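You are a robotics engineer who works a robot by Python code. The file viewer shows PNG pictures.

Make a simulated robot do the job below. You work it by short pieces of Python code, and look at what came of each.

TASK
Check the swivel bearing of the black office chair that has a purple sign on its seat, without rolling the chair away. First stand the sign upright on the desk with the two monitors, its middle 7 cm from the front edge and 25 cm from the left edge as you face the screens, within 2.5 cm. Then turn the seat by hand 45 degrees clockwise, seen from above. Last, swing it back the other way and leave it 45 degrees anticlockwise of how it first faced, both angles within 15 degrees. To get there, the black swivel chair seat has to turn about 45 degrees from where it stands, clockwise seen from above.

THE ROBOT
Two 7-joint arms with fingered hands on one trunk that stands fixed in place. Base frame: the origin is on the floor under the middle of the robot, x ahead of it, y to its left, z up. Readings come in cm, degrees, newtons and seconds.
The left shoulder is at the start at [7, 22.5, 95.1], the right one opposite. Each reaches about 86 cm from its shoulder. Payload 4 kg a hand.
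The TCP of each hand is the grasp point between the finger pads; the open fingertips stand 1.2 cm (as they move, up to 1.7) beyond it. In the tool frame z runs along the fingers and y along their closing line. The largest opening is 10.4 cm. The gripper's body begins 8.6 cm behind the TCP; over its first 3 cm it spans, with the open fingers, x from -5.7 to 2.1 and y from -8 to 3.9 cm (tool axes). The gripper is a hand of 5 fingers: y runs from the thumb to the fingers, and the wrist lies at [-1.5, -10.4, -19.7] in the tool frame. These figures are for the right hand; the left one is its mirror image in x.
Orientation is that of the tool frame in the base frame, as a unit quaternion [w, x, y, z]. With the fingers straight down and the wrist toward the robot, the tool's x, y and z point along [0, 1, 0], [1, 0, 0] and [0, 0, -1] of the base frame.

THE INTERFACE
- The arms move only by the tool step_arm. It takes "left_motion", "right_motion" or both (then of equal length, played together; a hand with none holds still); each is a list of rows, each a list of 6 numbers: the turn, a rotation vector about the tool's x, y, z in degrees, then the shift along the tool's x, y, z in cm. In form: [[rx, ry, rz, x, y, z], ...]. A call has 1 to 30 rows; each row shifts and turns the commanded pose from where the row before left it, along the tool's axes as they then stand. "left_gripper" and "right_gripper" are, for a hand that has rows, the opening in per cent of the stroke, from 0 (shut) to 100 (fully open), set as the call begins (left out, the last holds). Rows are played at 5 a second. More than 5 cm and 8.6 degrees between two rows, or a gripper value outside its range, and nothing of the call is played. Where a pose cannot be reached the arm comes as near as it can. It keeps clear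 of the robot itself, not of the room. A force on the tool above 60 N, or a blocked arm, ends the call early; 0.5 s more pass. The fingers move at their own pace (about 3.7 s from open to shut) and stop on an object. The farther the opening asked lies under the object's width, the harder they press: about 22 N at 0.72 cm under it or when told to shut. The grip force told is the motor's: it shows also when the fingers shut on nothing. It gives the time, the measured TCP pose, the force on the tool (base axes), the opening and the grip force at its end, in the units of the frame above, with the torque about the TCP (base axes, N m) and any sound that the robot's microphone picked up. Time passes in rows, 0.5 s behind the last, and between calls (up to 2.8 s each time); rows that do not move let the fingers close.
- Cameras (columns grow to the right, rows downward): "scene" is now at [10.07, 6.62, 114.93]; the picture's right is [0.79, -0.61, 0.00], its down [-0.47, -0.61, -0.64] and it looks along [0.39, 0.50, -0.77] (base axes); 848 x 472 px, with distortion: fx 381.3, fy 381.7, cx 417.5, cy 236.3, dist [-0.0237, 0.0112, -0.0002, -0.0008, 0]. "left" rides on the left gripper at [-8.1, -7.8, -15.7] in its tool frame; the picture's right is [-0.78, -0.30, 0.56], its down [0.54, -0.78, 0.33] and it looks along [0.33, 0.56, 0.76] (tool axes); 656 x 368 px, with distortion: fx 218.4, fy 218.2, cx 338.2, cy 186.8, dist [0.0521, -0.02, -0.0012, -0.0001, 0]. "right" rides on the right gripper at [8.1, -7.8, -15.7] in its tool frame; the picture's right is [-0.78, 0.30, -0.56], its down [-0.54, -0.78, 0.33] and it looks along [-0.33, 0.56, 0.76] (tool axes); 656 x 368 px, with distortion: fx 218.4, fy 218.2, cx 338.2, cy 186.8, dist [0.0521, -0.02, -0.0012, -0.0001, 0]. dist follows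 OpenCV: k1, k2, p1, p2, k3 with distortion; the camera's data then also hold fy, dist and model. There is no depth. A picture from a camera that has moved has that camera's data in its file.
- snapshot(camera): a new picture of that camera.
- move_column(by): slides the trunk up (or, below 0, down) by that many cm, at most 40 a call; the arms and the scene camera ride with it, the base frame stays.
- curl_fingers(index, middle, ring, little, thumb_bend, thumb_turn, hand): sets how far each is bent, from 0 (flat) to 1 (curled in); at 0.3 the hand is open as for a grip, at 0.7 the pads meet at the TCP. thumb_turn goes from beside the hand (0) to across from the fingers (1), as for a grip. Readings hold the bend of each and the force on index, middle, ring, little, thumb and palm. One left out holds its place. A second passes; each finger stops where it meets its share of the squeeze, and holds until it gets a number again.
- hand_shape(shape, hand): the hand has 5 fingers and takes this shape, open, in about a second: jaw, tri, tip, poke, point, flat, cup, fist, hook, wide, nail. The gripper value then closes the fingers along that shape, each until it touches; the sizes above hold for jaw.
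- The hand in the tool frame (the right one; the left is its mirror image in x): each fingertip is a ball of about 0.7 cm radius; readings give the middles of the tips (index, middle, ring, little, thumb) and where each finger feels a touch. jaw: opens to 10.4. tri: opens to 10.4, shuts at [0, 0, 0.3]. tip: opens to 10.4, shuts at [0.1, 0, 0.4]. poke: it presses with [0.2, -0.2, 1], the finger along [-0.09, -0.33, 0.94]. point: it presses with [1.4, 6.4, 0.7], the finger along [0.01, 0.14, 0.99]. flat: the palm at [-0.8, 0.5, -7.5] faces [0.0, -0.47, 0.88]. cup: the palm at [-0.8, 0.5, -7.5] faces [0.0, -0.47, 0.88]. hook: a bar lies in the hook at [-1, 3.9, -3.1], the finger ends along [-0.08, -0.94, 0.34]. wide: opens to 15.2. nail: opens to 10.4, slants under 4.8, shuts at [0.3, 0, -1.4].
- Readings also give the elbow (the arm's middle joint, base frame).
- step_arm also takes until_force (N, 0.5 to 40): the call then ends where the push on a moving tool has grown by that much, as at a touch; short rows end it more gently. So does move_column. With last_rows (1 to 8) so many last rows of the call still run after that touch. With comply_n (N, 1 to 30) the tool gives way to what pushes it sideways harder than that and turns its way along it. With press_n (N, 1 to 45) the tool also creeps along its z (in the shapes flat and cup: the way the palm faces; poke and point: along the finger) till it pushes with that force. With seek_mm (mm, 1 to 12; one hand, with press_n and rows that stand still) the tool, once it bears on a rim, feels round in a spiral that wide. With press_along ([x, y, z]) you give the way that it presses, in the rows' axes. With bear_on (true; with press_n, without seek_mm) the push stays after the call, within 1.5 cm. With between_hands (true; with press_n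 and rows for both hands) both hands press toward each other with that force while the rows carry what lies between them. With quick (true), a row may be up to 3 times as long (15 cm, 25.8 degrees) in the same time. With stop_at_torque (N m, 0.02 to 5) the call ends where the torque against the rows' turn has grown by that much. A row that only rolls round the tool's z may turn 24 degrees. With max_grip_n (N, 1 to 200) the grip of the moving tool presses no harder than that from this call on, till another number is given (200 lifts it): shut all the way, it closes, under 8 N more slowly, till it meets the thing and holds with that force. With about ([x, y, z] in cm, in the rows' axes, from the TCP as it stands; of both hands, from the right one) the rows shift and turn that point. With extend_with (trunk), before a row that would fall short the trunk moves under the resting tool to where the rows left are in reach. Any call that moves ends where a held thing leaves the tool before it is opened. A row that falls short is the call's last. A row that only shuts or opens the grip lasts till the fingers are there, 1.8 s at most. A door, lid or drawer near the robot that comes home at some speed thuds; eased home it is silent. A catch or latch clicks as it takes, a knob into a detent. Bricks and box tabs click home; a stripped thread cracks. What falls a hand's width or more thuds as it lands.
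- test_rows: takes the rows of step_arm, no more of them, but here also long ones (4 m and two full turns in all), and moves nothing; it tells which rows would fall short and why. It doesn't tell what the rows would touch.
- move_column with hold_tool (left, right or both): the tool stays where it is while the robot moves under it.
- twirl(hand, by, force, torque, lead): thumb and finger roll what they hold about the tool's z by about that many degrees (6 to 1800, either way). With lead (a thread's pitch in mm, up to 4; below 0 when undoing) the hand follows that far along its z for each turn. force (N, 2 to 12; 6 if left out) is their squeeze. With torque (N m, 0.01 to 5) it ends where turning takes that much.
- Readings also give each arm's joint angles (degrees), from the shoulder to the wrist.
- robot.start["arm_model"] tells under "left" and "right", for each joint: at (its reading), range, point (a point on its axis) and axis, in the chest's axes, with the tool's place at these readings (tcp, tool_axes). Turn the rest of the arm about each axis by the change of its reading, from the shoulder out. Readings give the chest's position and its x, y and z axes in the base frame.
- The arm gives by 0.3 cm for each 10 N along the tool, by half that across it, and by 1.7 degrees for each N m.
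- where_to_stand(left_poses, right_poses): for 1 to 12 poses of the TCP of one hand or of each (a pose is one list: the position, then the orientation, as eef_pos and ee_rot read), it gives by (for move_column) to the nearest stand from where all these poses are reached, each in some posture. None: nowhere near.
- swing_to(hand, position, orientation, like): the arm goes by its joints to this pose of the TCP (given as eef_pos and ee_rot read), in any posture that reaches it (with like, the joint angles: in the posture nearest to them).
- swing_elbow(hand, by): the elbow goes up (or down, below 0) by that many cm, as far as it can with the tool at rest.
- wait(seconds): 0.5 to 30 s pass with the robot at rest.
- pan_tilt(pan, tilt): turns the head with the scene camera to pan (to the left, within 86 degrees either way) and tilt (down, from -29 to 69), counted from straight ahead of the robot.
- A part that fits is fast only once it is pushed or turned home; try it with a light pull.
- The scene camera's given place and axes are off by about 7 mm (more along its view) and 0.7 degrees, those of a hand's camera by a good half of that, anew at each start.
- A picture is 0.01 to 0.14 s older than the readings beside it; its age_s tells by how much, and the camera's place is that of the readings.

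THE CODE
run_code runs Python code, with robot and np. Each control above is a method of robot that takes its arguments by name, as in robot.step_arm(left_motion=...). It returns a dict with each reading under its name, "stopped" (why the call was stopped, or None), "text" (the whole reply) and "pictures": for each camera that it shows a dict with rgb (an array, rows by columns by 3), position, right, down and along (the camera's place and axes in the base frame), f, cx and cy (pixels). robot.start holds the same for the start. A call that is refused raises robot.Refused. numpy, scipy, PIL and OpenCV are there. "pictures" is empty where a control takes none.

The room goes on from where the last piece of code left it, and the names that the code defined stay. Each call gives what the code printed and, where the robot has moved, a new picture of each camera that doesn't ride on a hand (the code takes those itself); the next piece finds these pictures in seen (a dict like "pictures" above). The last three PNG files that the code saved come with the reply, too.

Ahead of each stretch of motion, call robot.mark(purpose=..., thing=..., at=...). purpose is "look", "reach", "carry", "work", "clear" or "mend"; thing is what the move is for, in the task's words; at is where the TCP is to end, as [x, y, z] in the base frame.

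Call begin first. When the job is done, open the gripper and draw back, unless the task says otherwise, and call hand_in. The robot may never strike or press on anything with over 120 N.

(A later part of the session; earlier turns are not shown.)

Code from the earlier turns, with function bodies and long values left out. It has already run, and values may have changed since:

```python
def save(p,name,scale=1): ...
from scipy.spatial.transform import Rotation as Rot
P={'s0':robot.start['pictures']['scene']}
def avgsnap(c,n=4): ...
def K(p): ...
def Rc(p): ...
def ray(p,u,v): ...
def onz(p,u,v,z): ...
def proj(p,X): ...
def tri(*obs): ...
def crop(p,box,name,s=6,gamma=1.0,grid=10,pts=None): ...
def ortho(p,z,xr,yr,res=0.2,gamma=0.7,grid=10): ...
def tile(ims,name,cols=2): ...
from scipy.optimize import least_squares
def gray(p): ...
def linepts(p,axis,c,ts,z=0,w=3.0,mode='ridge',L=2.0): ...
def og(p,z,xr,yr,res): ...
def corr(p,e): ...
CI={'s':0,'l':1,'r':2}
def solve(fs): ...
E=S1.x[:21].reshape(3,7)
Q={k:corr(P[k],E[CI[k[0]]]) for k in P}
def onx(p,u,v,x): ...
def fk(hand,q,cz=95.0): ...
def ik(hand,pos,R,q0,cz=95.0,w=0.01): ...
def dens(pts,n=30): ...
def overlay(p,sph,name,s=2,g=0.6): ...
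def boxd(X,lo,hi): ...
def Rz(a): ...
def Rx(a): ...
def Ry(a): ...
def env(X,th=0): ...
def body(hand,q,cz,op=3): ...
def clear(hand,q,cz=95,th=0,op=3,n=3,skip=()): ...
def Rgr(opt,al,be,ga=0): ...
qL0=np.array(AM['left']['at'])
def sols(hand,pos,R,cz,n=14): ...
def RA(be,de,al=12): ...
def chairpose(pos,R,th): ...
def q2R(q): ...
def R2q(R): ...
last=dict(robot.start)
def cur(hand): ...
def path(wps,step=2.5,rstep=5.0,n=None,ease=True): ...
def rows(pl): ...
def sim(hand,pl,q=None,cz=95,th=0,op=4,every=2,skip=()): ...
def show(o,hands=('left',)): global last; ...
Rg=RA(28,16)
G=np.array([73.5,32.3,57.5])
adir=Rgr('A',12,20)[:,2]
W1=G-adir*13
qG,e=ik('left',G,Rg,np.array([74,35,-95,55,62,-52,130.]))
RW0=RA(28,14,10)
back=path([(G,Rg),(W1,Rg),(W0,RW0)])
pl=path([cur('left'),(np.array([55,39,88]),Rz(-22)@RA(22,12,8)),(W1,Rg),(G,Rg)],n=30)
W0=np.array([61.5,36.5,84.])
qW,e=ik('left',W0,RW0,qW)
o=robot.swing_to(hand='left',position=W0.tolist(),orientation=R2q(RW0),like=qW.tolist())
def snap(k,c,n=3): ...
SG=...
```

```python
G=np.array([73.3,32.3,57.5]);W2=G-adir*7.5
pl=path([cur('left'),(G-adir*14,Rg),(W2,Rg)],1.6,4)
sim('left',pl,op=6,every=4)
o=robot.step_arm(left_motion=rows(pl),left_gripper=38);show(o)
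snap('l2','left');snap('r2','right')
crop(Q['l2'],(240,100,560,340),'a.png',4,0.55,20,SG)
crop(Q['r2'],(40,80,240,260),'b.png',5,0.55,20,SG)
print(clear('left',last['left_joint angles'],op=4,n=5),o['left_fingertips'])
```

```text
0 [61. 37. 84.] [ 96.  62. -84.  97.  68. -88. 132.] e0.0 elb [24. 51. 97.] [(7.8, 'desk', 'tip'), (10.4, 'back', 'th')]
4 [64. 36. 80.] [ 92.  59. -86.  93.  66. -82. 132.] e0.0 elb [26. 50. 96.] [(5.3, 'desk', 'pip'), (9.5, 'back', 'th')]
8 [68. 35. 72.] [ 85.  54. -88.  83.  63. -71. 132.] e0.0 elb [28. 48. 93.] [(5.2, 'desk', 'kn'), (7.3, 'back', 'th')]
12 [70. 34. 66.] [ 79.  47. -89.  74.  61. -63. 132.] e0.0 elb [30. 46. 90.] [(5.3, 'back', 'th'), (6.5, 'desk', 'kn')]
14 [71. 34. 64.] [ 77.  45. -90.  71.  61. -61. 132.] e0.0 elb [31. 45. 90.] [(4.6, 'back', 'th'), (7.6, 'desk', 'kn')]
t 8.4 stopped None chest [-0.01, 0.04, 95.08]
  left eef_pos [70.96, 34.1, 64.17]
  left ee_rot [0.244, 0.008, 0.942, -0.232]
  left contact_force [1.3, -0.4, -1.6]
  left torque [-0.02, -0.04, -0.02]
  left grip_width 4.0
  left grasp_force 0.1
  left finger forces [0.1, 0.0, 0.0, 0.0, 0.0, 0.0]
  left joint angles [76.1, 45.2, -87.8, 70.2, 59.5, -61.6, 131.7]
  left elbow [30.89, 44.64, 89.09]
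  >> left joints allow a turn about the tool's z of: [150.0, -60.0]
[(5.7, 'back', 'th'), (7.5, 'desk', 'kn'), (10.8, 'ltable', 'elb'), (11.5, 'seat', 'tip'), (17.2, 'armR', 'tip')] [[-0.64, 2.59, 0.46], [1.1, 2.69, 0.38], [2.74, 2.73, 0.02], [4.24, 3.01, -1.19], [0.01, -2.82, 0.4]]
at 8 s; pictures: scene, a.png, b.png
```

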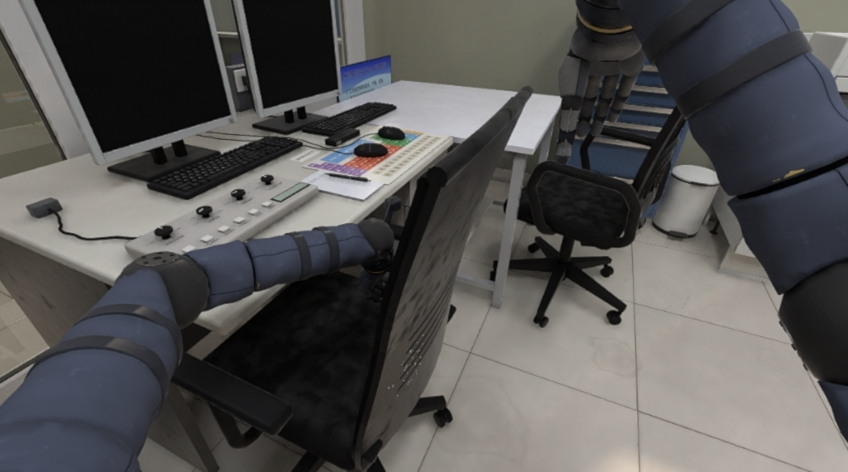

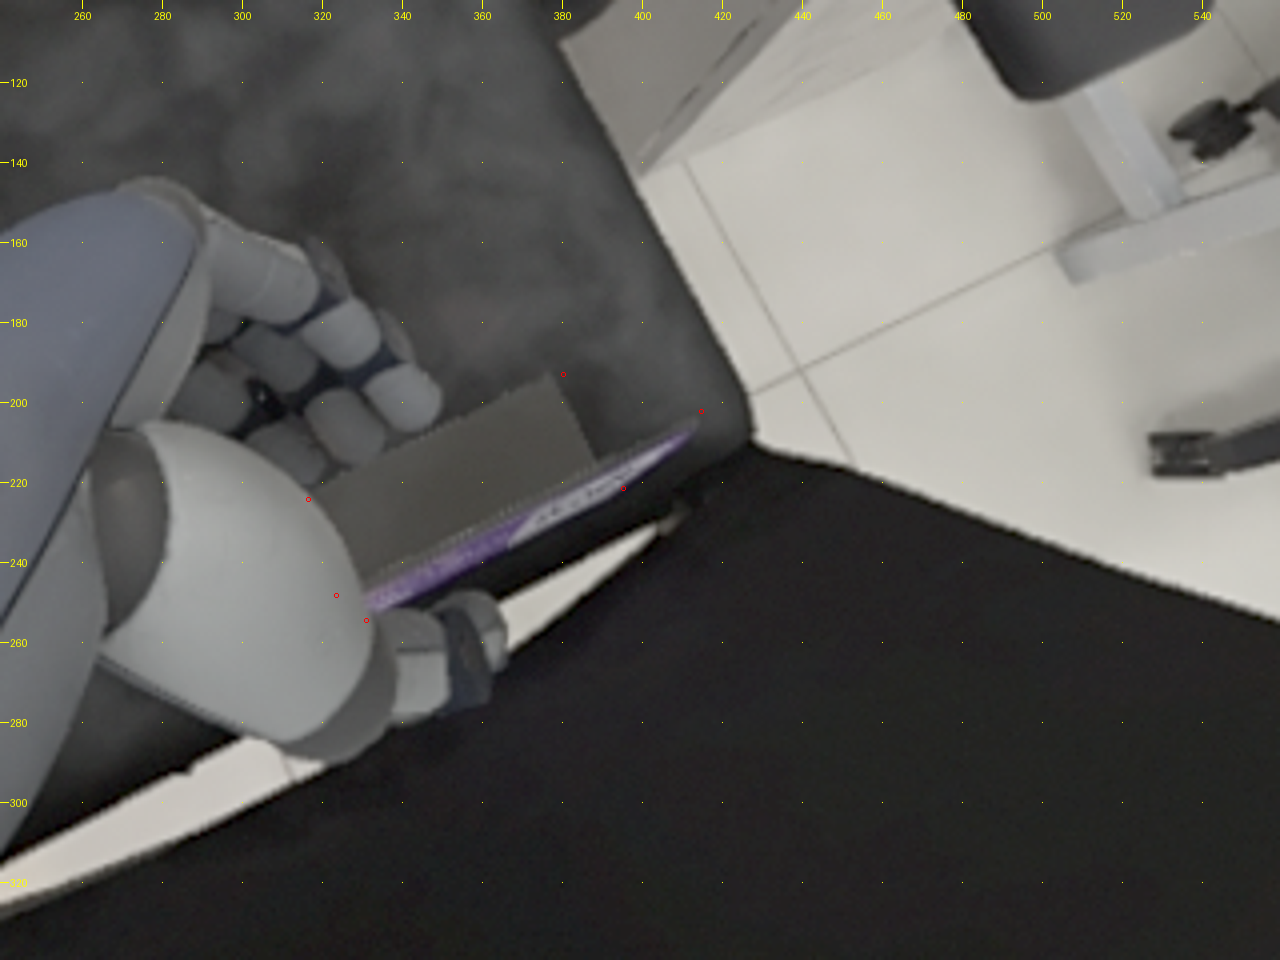

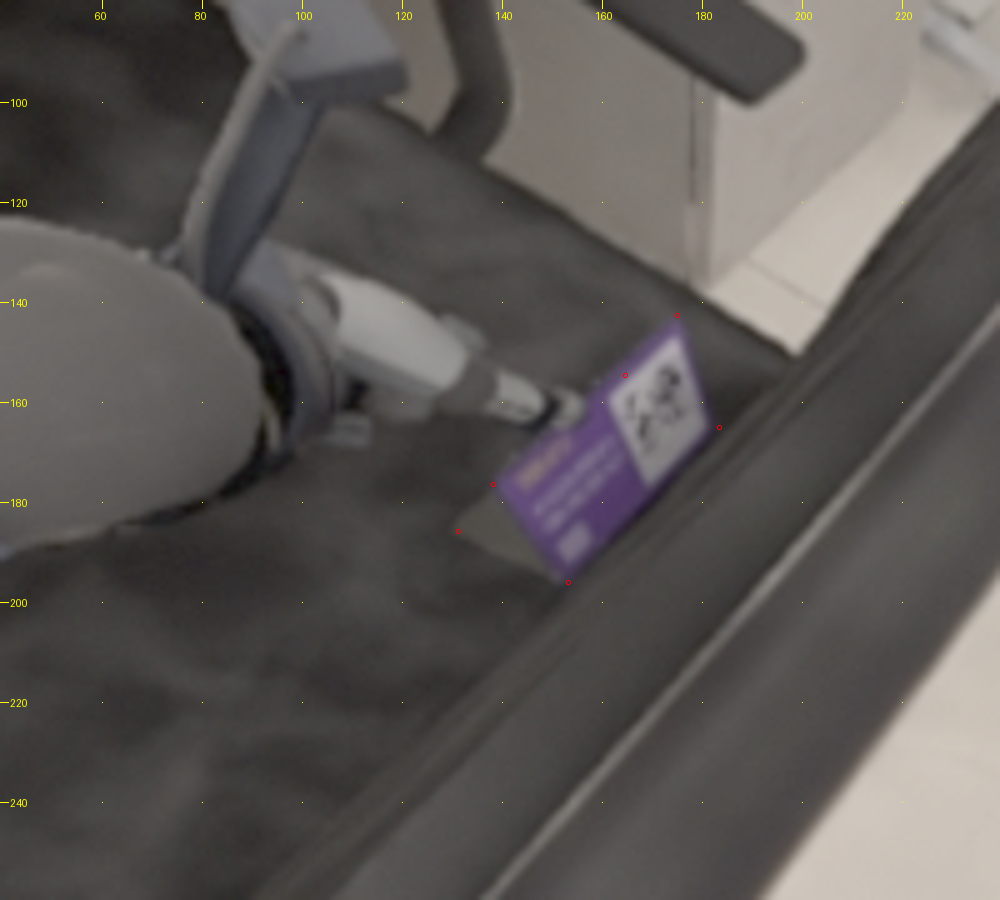

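```python
def apply(p,R,rs):
    p=np.array(p,float);R=R.copy()
    for r_ in rs: p=p+R@np.array(r_[3:]);R=R@Rot.from_rotvec(np.radians(r_[:3])).as_matrix()
    return p,R
pc,Rcmd=apply(W0,RW0,rows(pl));print('cmd',pc,np.degrees(Rot.from_matrix(Rcmd.T@cur('left')[1]).as_rotvec()))
print('top far',tri((Q['l2'],414,205),(Q['r2'],175,142.5),(Q['l1'],426.5,211)))
pl=path([cur('left'),(G,Rg)],1.0,4)
o=robot.step_arm(left_motion=rows(pl),until_force=6);show(o)
snap('l3','left');snap('r3','right')
crop(Q['l3'],(240,100,560,340),'a.png',4,0.55,20,SG)
crop(Q['r3'],(40,80,240,260),'b.png',5,0.55,20,SG)
print(clear('left',last['left_joint angles'],op=4,n=5))
```

```text
cmd [70.91 33.79 64.42] [-0.23 -0.09 -0.16]
top far (array([79.31, 32.68, 60.12]), [0.08, 0.24, 0.28])
t 11.7 stopped None chest [-0.05, -0.1, 95.02]
  left eef_pos [73.19, 32.06, 57.81]
  left ee_rot [0.243, 0.012, 0.941, -0.235]
  left contact_force [1.1, 0.6, 0.4]
  left torque [0.02, 0.01, 0.01]
  left grip_width 4.0
  left grasp_force 0.1
  left finger forces [0.0, 0.0, 0.1, 0.0, 0.0, 0.1]
  left joint angles [71.2, 36.4, -89.2, 57.1, 58.8, -54.2, 130.3]
  left elbow [32.96, 40.72, 86.04]
  >> left joints allow a turn about the tool's z of: [120.0, -40.0]
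[(2.9, 'back', 'th'), (5.1, 'seat', 'tip'), (7.3, 'desk', 'elb'), (12.7, 'ltable', 'elb'), (15.1, 'armR', 'tip')]
at 12 s; pictures: scene, a.png, b.png
```

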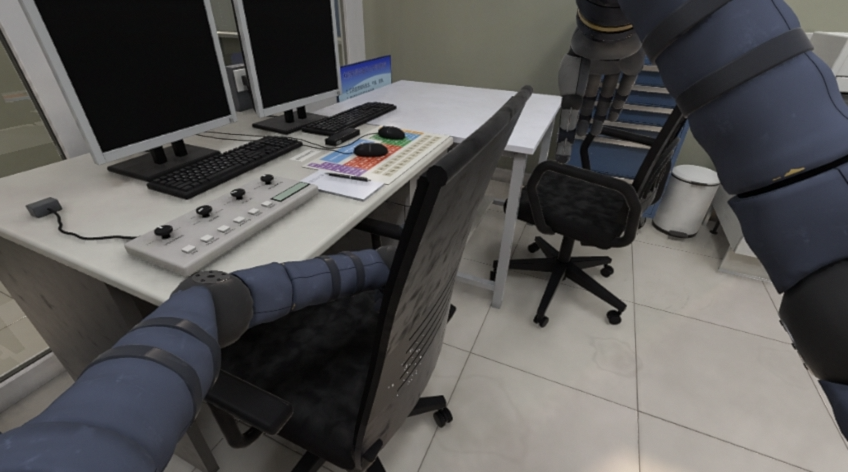

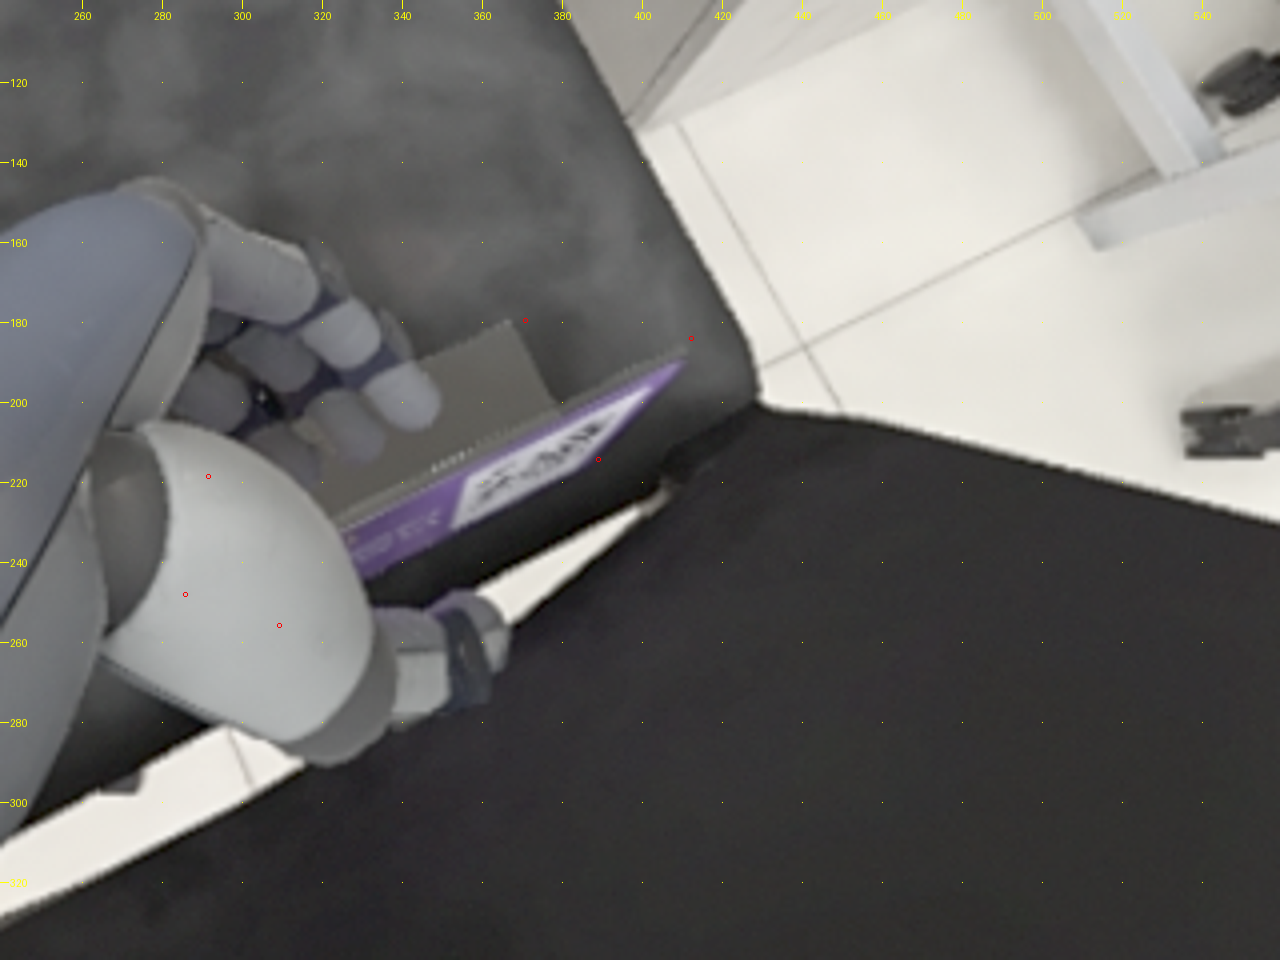

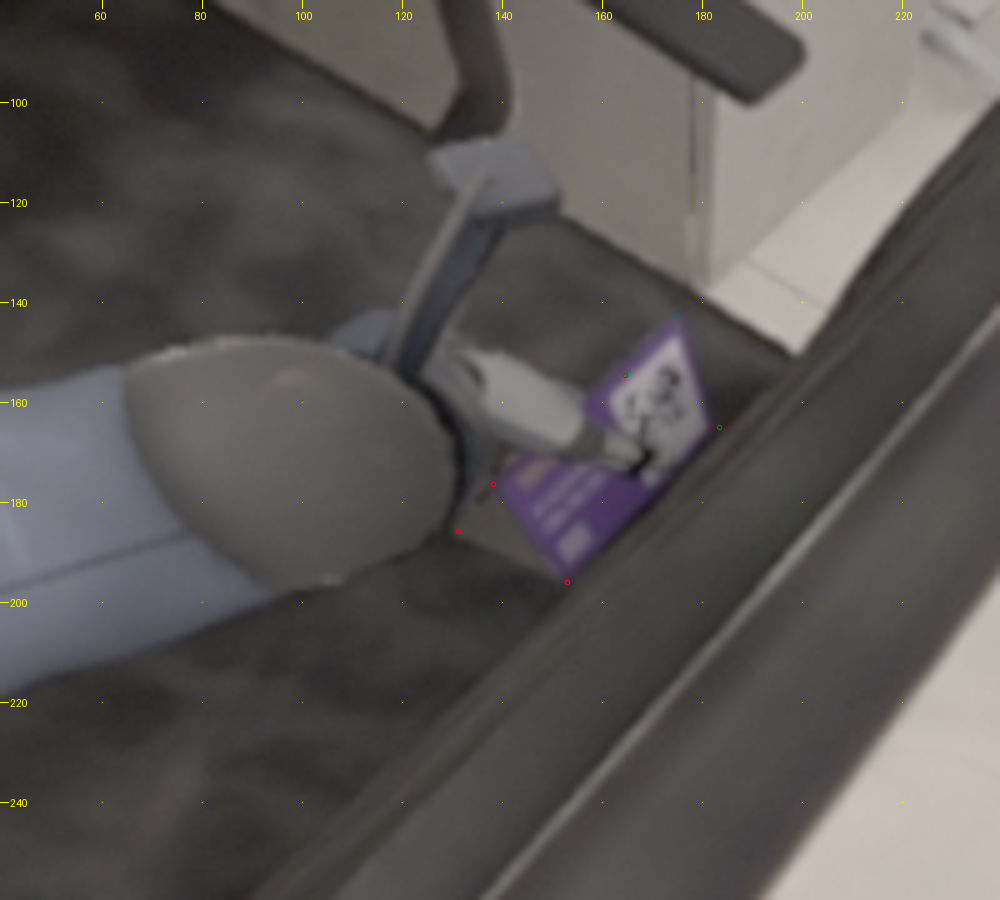

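```python
o=robot.step_arm(left_motion=[[0]*6]*2,left_gripper=0,max_grip_n=12);show(o);print(o['left_fingertips'])
snap('l4','left');snap('r4','right')
crop(Q['l4'],(280,140,460,300),'a.png',7,0.55,10,SG)
crop(Q['r4'],(90,100,220,230),'b.png',7,0.55,10,SG)
```

```text
t 14.3 stopped None chest [-0.07, -0.11, 95.02]
  left eef_pos [73.07, 31.91, 57.92]
  left ee_rot [0.243, 0.013, 0.942, -0.232]
  left contact_force [-0.4, 0.1, 0.8]
  left torque [0.11, -0.05, -0.01]
  left grip_width 0.06
  left grasp_force 12.4
  left finger forces [6.2, 3.5, 2.7, 0.0, 11.7, 0.0]
  left joint angles [71.3, 36.5, -89.3, 57.2, 58.6, -54.3, 130.4]
  left elbow [32.96, 40.72, 86.04]
  >> left_mean force: [0.11, 0.16, 0.3]
  >> left_touch: [[-0.64, 0.29, 0.53], [1.11, 0.06, 0.44], [2.73, 0.09, 0.12], -, [-0.03, -0.18, 0.12]]
  >> right_mean force: [0.01, -0.13, 0.04]
  >> left joints allow a turn about the tool's z of: [120.0, -40.0]
[[-0.56, 0.69, 0.33], [1.17, 0.62, 0.41], [2.74, 0.54, 0.17], [4.26, 0.28, -1.26], [0.0, -0.67, 0.34]]
at 14 s; pictures: scene, a.png, b.png
```

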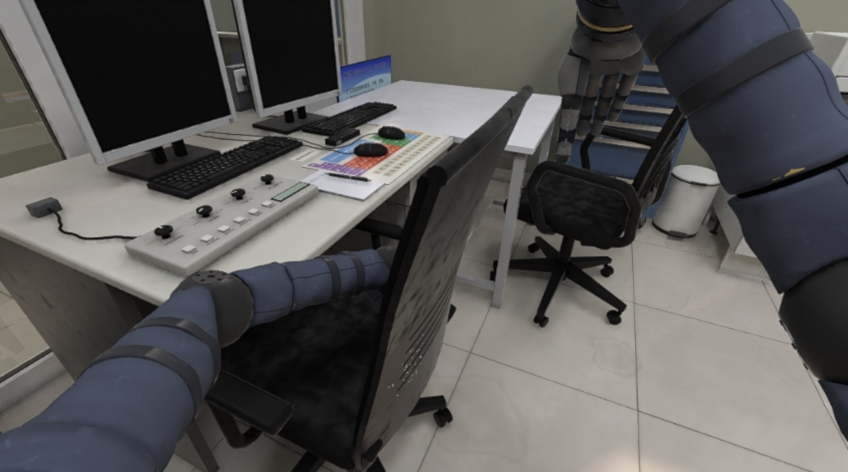

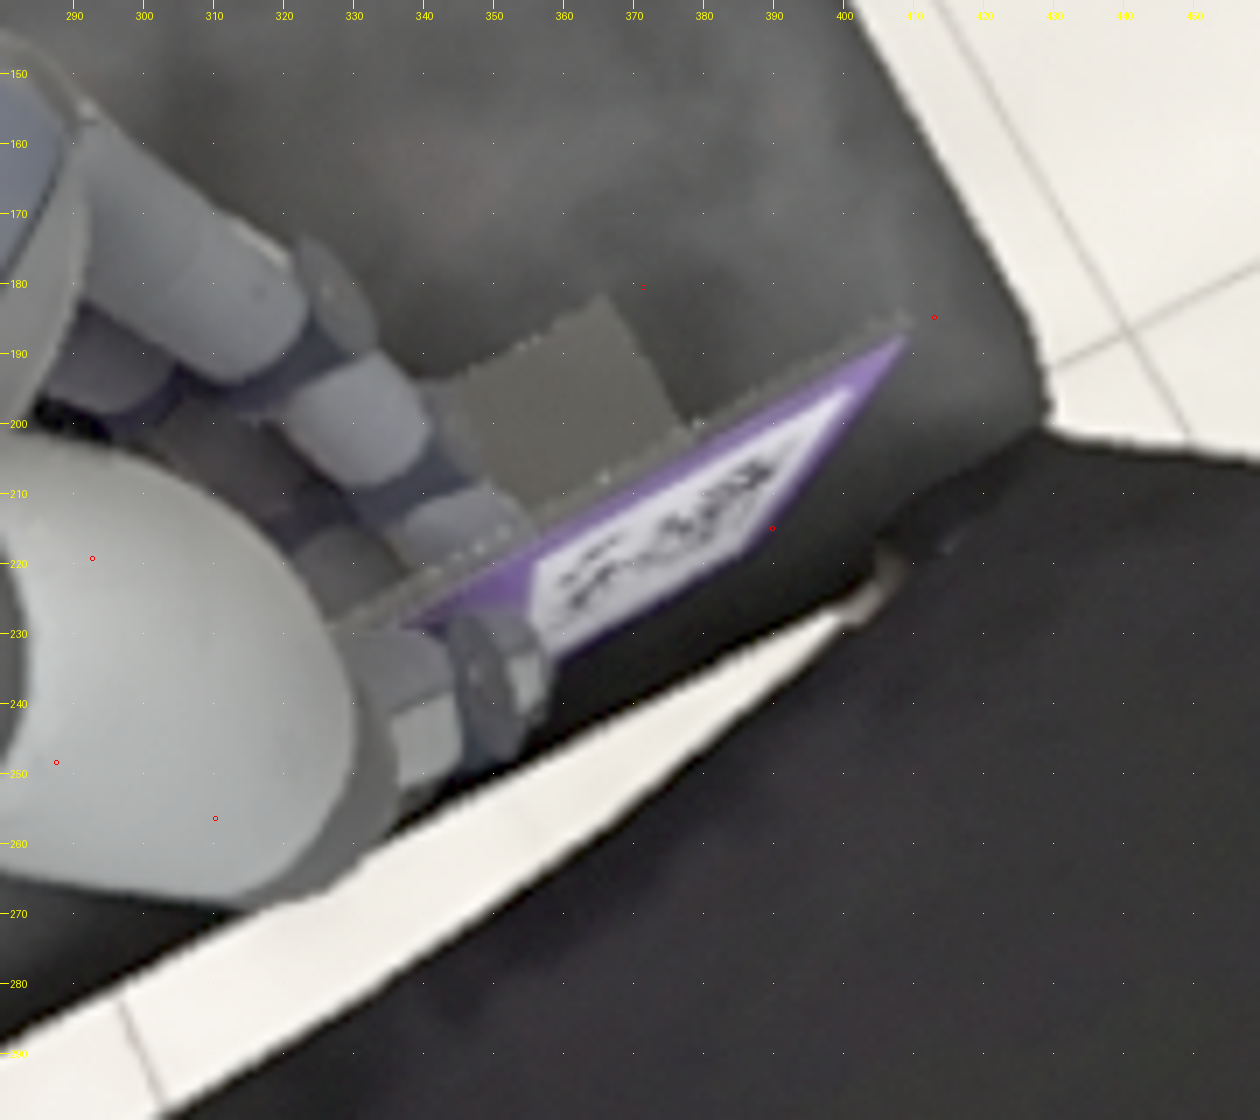

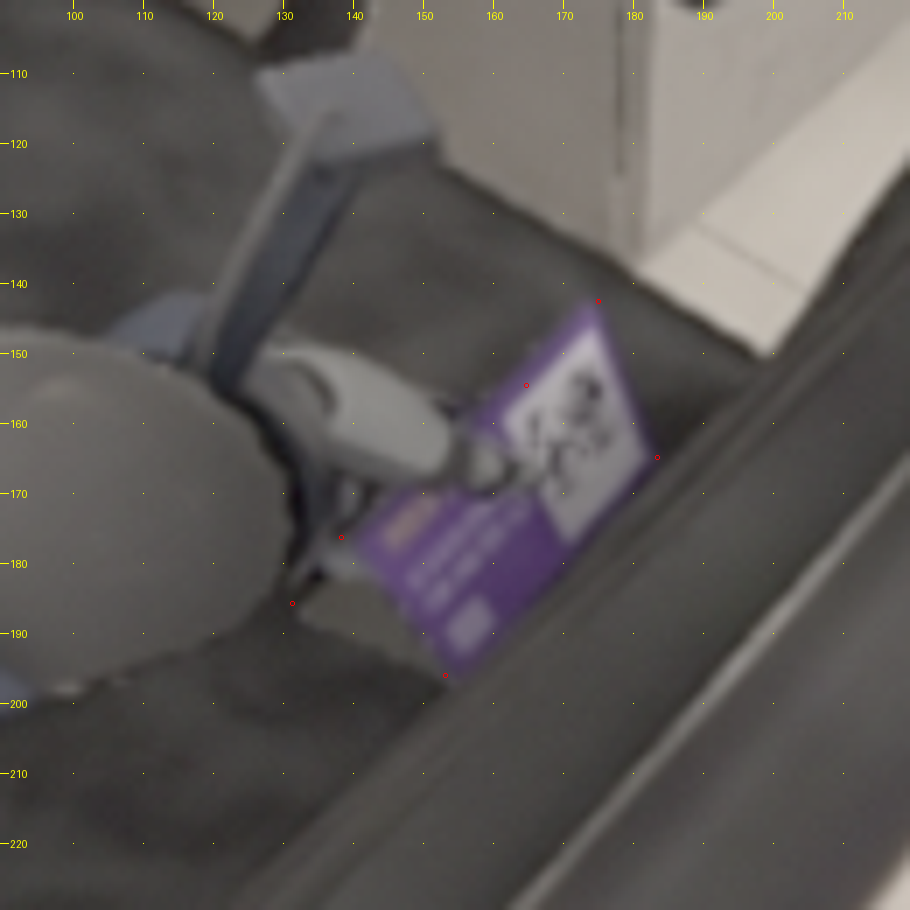

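```python
Gp,GR=cur('left')
robot.mark(purpose="carry",thing="purple sign",at=[62.4,53.8,84.6])
Rp=Rz(-3)@GR
pl=path([(Gp,GR),(np.array([72.3,33.3,63]),GR),(np.array([69,36,78]),GR),(np.array([65.5,41,88]),GR),(np.array([63.2,49,90]),Rp),(np.array([62.4,53.8,87.5]),Rp)],1.9,4)
print(len(pl));sim('left',pl,op=0,every=4)
t=robot.test_rows(left_motion=rows(pl))['text'];print(t)
if t.startswith('every row'):
    o=robot.step_arm(left_motion=rows(pl));show(o)
    snap('l5','left');snap('s5','scene');snap('r5','right')
    p_,R_=cur('left');SGn=((SG-[0.4,0.1,0]-Gp)@GR)@R_.T+p_
    crop(Q['l5'],(280,140,460,300),'a.png',7,0.55,10,SGn)
    crop(Q['s5'],(180,100,380,300),'b.png',5,0.7,10,SGn)
    crop(Q['l5'],(0,0,656,368),'c.png',2,0.8,40)
```

```text
26
0 [73. 32. 58.] [ 71.  37. -89.  58.  58. -55. 131.] e0.0 elb [33. 41. 86.] [(3.7, 'back', 'wr'), (6.1, 'seat', 'tip')]
4 [72. 33. 62.] [ 75.  41. -89.  64.  60. -59. 130.] e0.0 elb [32. 43. 88.] [(5.6, 'back', 'wr'), (8.1, 'desk', 'fore')]
8 [71. 34. 69.] [ 81.  47. -87.  73.  62. -67. 129.] e0.0 elb [31. 45. 91.] [(6.0, 'desk', 'kn'), (8.2, 'back', 'wr')]
12 [69. 36. 79.] [ 90.  53. -84.  79.  67. -77. 126.] e0.0 elb [29. 48. 95.] [(6.6, 'desk', 'pip'), (11.7, 'back', 'th')]
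16 [66. 41. 88.] [ 98.  58. -80.  80.  72. -86. 118.] e0.0 elb [26. 50. 98.] [(10.5, 'desk', 'tip'), (15.1, 'ltable', 'elb')]
20 [63. 48. 90.] [100.  64. -79.  74.  75. -85. 103.] e0.0 elb [23. 51. 98.] [(11.0, 'desk', 'tip'), (11.4, 'panel', 'pip')]
24 [63. 53. 88.] [ 98.  67. -79.  70.  76. -82.  96.] e0.0 elb [21. 52. 97.] [(7.0, 'panel', 'pip'), (9.3, 'desk', 'tip')]
25 [62. 54. 88.] [ 97.  68. -79.  69.  76. -81.  95.] e0.0 elb [21. 52. 97.] [(5.9, 'panel', 'pip'), (8.6, 'desk', 'tip')]
every row is in reach
left fingertips at the last pose, as now bent (base frame): [[63.5, 54.6, 86.8], [62.0, 54.4, 86.1], [60.4, 54.4, 85.6], [58.4, 54.9, 86.0], [62.7, 53.3, 87.2]]
t 19.8 stopped None chest [0.04, -0.03, 94.88]
  left eef_pos [62.85, 54.08, 87.3]
  left ee_rot [0.236, 0.034, 0.941, -0.241]
  left contact_force [0.2, 0.7, -1.1]
  left torque [0.02, 0.01, 0.0]
  left grip_width 0.0
  left grasp_force 12.0
  left finger forces [6.9, 2.6, 1.1, 0.0, 10.3, 0.0]
  left joint angles [98.1, 66.9, -80.1, 67.2, 77.1, -80.3, 94.4]
  left elbow [21.35, 51.98, 97.25]
  >> left_touch: [[-0.47, 0.32, 0.34], [1.0, 0.0, 0.4], [2.65, -0.26, -0.05], -, [0.05, -0.1, 0.24]]
  >> left joints allow a turn about the tool's z of: [130.0, -40.0]
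at 20 s; pictures: scene, a.png, b.png, c.png
```

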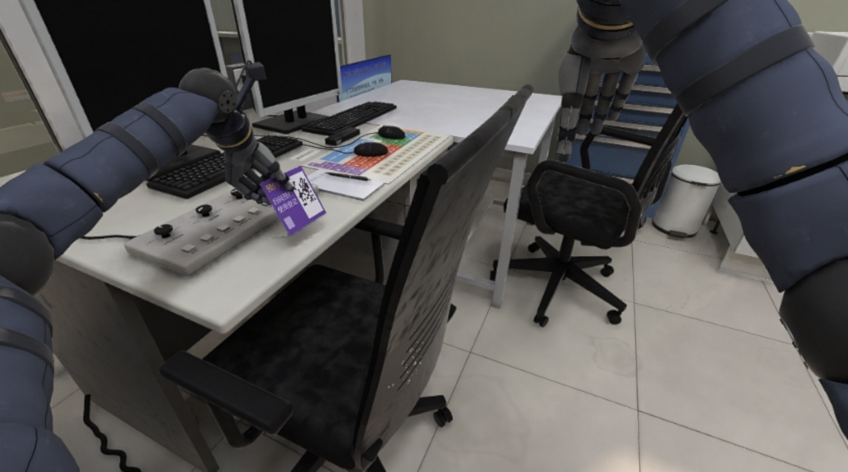

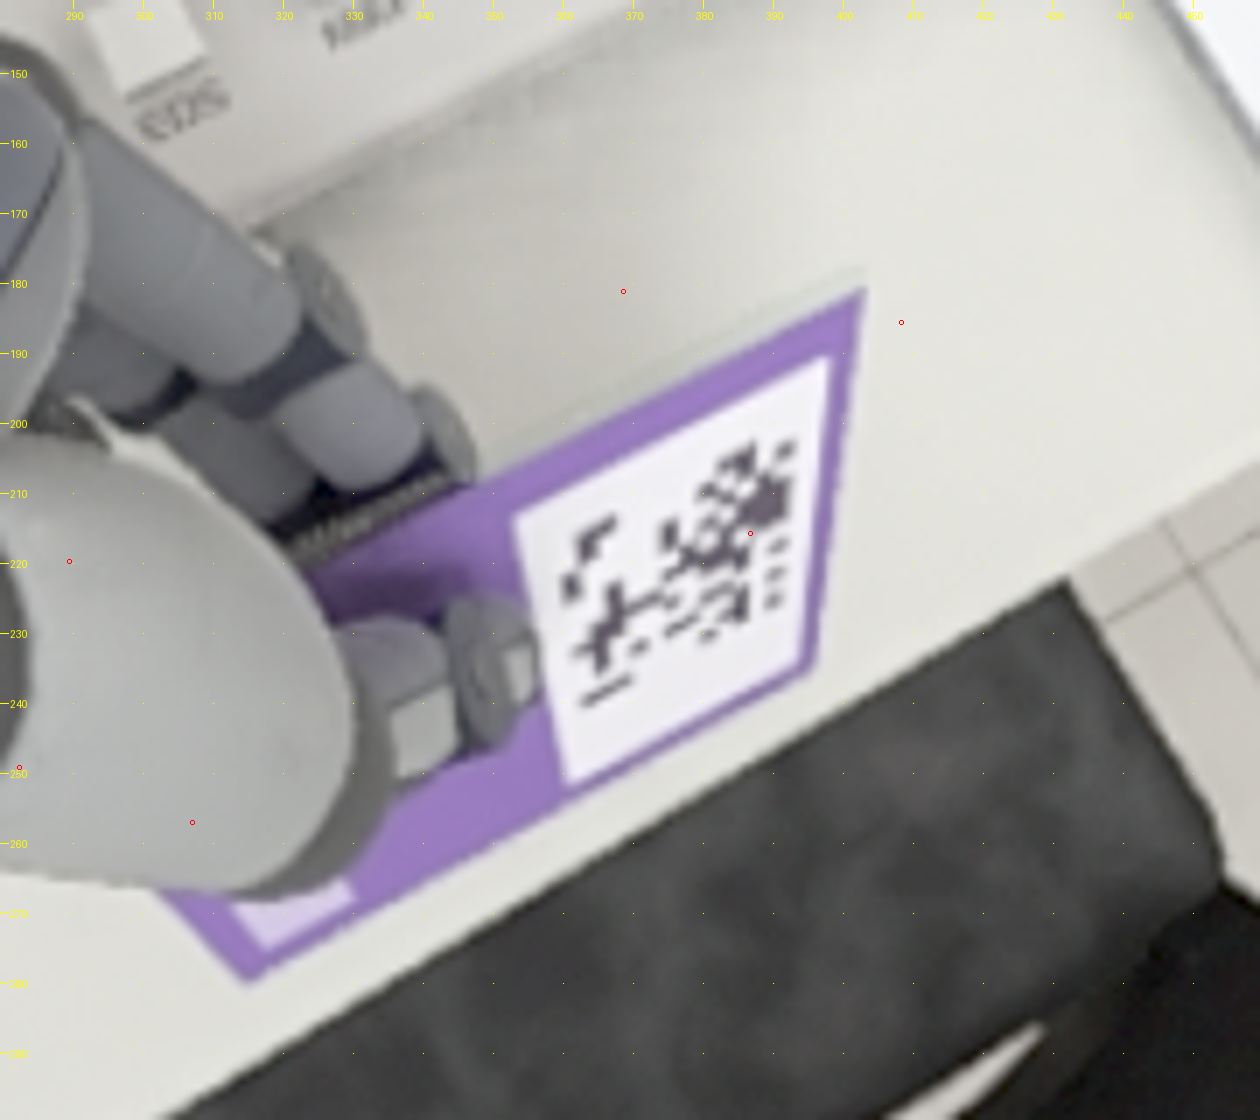

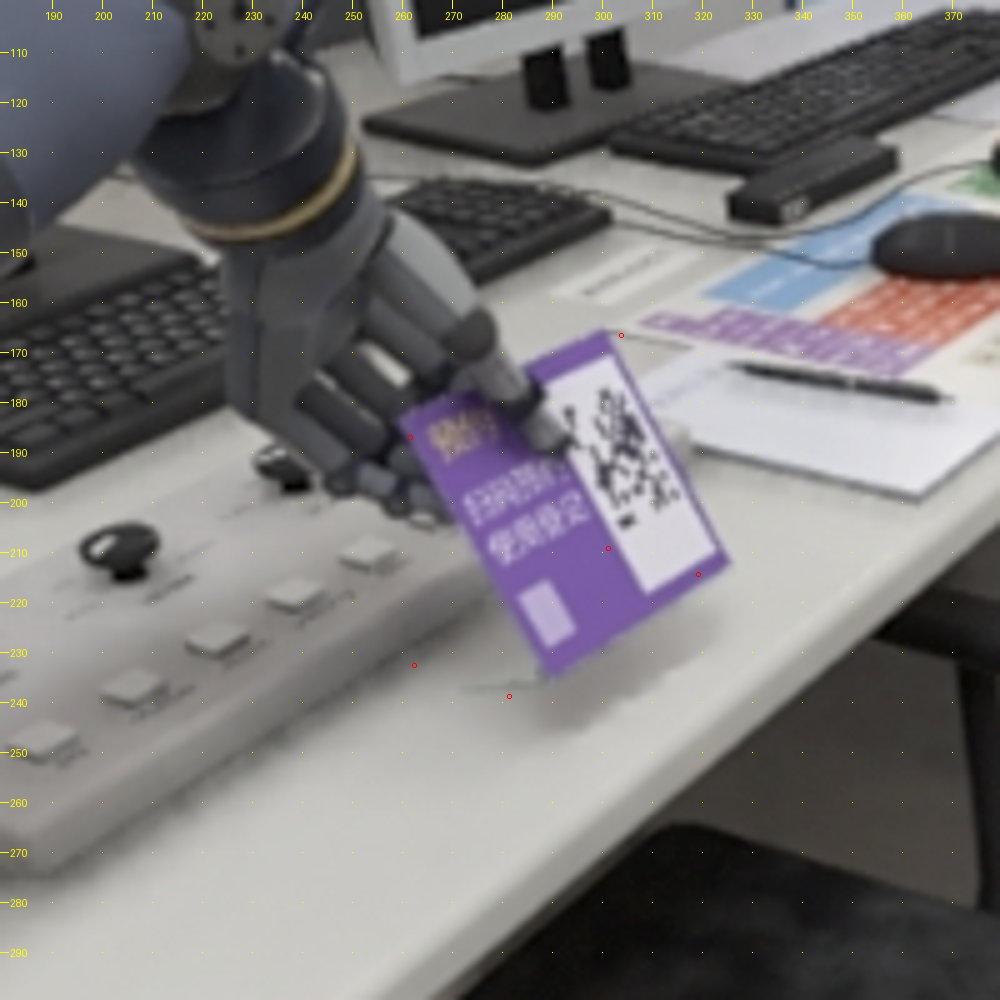

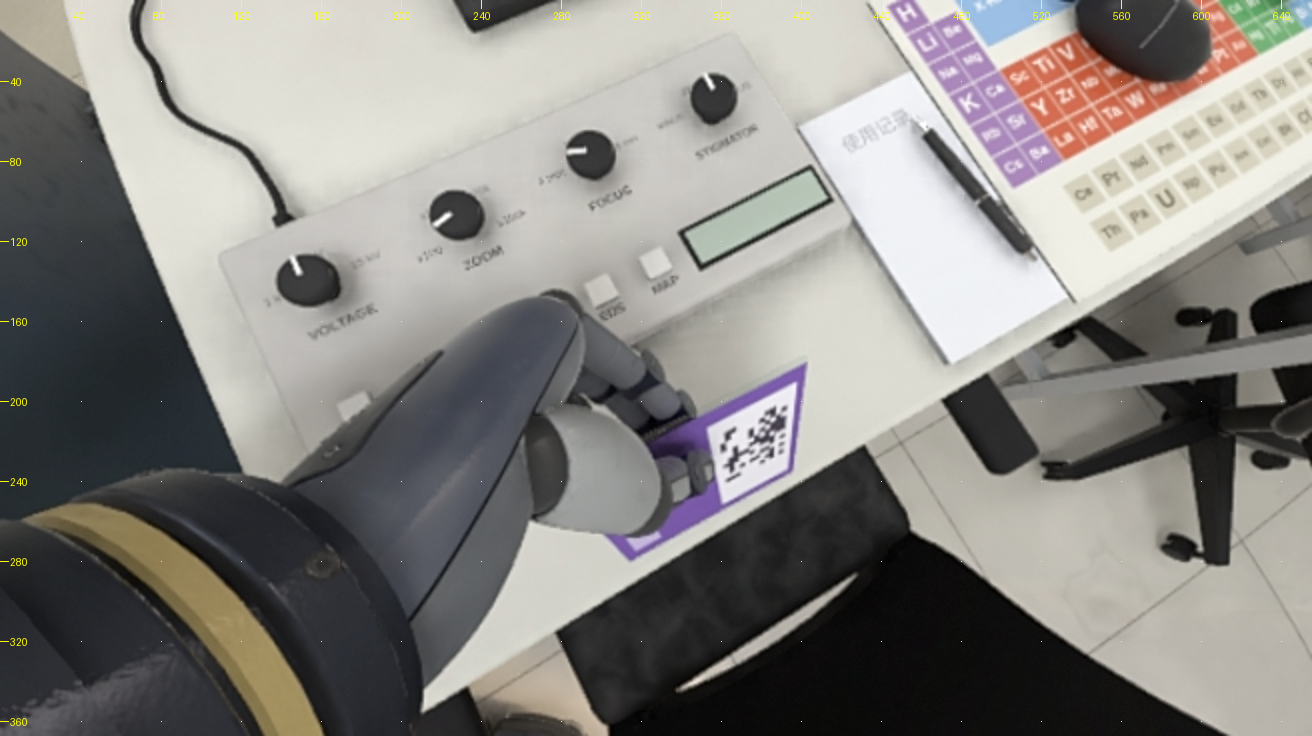

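```python
def signpts(w=11,h=10.8,lean=12):
    s_,c=np.sin(np.radians(lean)),np.cos(np.radians(lean))
    return np.array([[-w/2,0,0],[w/2,0,0],[w/2,h*s_,h*c],[-w/2,h*s_,h*c],[-w/2,5,0],[w/2,5,0]])
def fitsign(obs,x0,free=True):
    def f(x):
        X=signpts(x[6],x[7])@Rot.from_rotvec(np.radians(x[3:6])).as_matrix().T+x[:3]
        return np.r_[np.concatenate([proj(Q[k],X[i])[0]-uv for k,i,uv in obs]),(x[6]-11)*3,(x[7]-10.8)*2]
    S=least_squares(f,np.r_[x0,11,10.8]);print(S.x,S.fun);return S.x
obs=[('l5',0,(314.8,280.2)),('l5',1,(395.7,235.8)),('l5',2,(403,180)),('s5',0,(290,235.5)),('s5',1,(325.7,212)),('s5',2,(301,165)),('s5',3,(259,184))]
xs=fitsign(obs,[63,51,79,-15,0,0])
Rs=Rot.from_rotvec(np.radians(xs[3:6])).as_matrix()
print(signpts(xs[6],xs[7])@Rs.T+xs[:3])
print(tri((Q['l5'],314.8,280.2),(Q['s5'],290,235.5)),tri((Q['l5'],395.7,235.8),(Q['s5'],325.7,212)),tri((Q['l5'],403,180),(Q['s5'],301,165)))
print('on seat');fitsign([('r3',0,(153,196)),('r3',1,(183,165)),('r3',2,(175,142.5)),('r3',3,(138.3,176)),('l3',2,(411,189)),('l3',1,(385,217)),('l3',5,(367,179.5)),('l1',0,(372.5,243)),('l1',4,(362.5,223)),('l1',5,(402,203.5))],[74,30,49,0,0,0])
tile([ortho(Q[k],76,(30,100),(40,80),0.09,1.5,5) for k in ['s1','l1','l0','l5']],'c.png')
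```

```text
[ 63.02  50.07  80.22 -17.71   1.66  -2.17  10.79  10.78] [-0.21  0.08  0.59 -0.35 -0.11  0.17 -0.45  0.05  0.47  0.41 -0.57  0.22  0.29 -0.39 -0.64 -0.05]
[[57.63 50.3  80.34]
 [68.41 49.85 80.1 ]
 [68.84 55.18 89.45]
 [58.07 55.63 89.7 ]
 [57.8  55.06 78.82]
 [68.57 54.61 78.58]]
(array([57.68, 50.27, 80.33]), [0.03, 0.03]) (array([68.3 , 49.87, 80.24]), [0.01, 0.01]) (array([68.91, 55.15, 89.45]), [0.06, 0.06])
on seat
[73.65 30.67 49.71  2.06  0.58 -0.1  10.87 10.87] [-1.63  0.42 -1.53  0.88 -0.47  0.93 -0.08  0.61  0.35 -0.36  0.1  -1.32 -0.03  0.81  0.86  0.02  1.48  0.59  1.35  1.24 -0.38  0.14]
at 20 s; pictures: c.png
```

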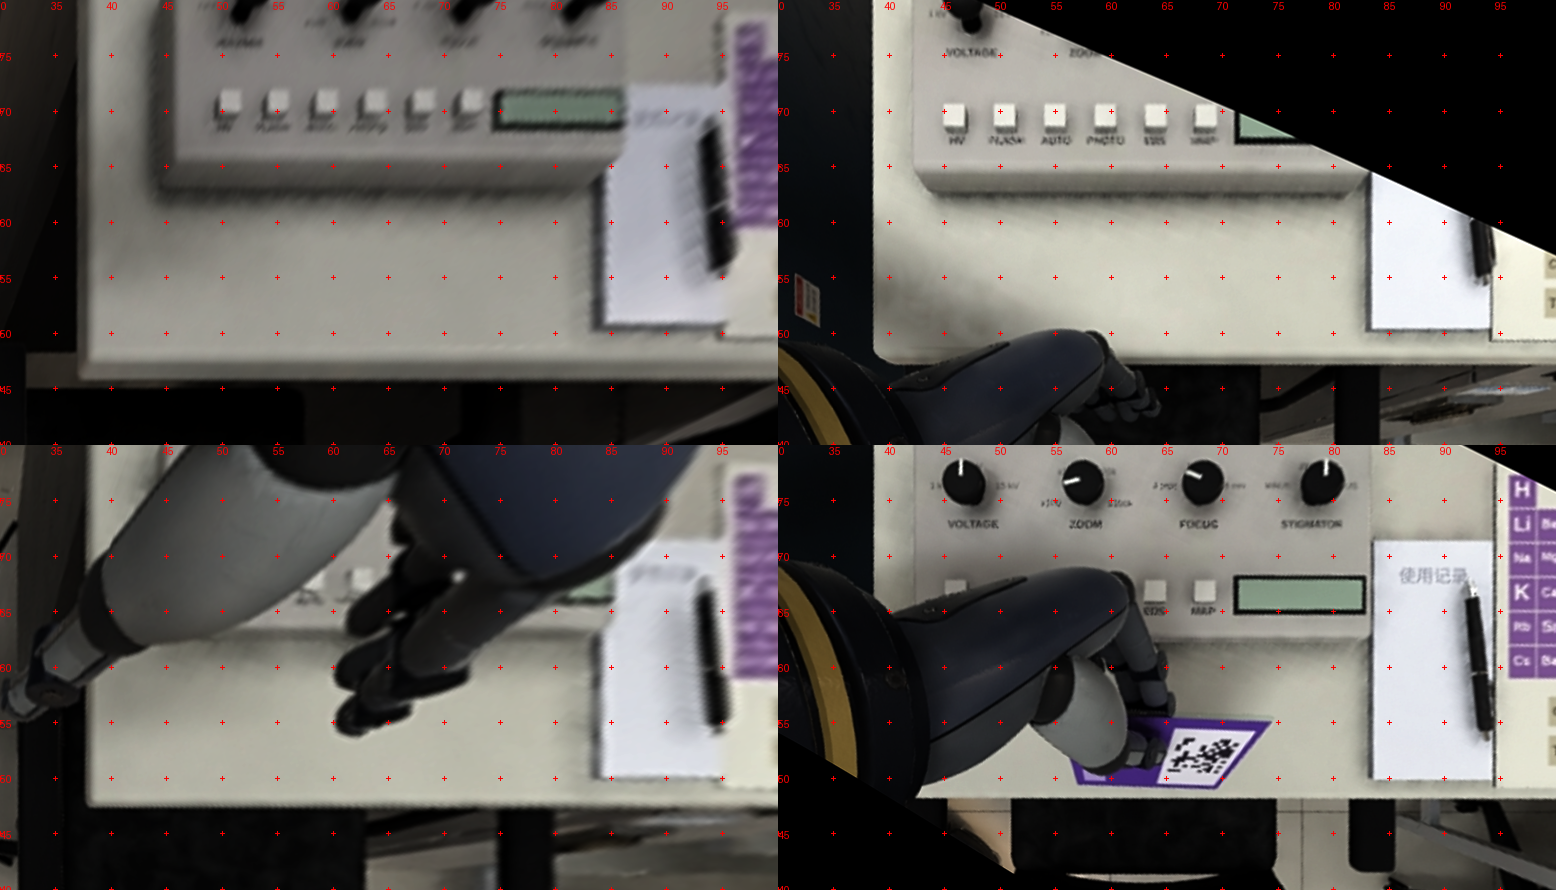

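```python
p_,R_=cur('left')
D=Rx(0.8)@Rs.T
org=np.array([63.15,52.75,76.0])
Pp=org+D@(p_-xs[:3]);RP=D@R_;print(Pp)
pl=path([(p_,R_),(Pp+[0,0,1.3],RP)],0.8,2.8)
sim('left',pl,op=0,every=4)
o=robot.step_arm(left_motion=rows(pl));show(o)
snap('l6','left');snap('s6','scene')
p2,R2=cur('left');SGn=((signpts(xs[6],xs[7])@Rs.T+xs[:3]-p_)@R_)@R2.T+p2;print(SGn)
crop(Q['l6'],(280,140,460,300),'a.png',7,0.55,10,SGn)
crop(Q['s6'],(220,140,350,270),'b.png',8,1.2,10,SGn)
```

```text
[62.65 54.29 83.97]
0 [63. 54. 87.] [ 98.  67. -80.  67.  77. -80.  95.] e0.0 elb [22. 52. 97.] [(5.5, 'panel', 'pip'), (8.4, 'desk', 'tip')]
4 [63. 54. 86.] [ 98.  69. -83.  77.  66. -79. 101.] e0.0 elb [21. 53. 97.] [(5.1, 'panel', 'pip'), (7.2, 'desk', 'tip')]
7 [63. 54. 85.] [ 97.  69. -85.  82.  58. -79. 106.] e0.0 elb [21. 53. 97.] [(4.9, 'panel', 'pip'), (6.5, 'desk', 'tip')]
t 21.7 stopped None chest [0.06, -0.03, 94.88]
  left eef_pos [62.5, 54.39, 85.23]
  left ee_rot [0.245, 0.057, 0.964, -0.085]
  left contact_force [0.9, -0.2, -0.4]
  left torque [-0.05, 0.0, 0.03]
  left grip_width 0.0
  left grasp_force 12.1
  left finger forces [6.9, 2.5, 1.0, 0.0, 10.2, 0.1]
  left joint angles [96.2, 69.3, -84.2, 81.6, 58.1, -79.0, 105.2]
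  left elbow [20.26, 53.01, 96.75]
  >> left_touch: [[-0.52, 0.31, 0.42], [1.05, 0.05, 0.4], [2.74, -0.22, -0.01], -, [0.1, -0.15, 0.25]]
  >> left joints allow a turn about the tool's z of: [70.0, -70.0]
[[57.59 52.8  77.28]
 [68.38 52.79 77.26]
 [68.4  54.96 87.82]
 [57.61 54.97 87.83]
 [57.6  57.8  77.31]
 [68.38 57.79 77.29]]
at 22 s; pictures: scene, a.png, b.png
```

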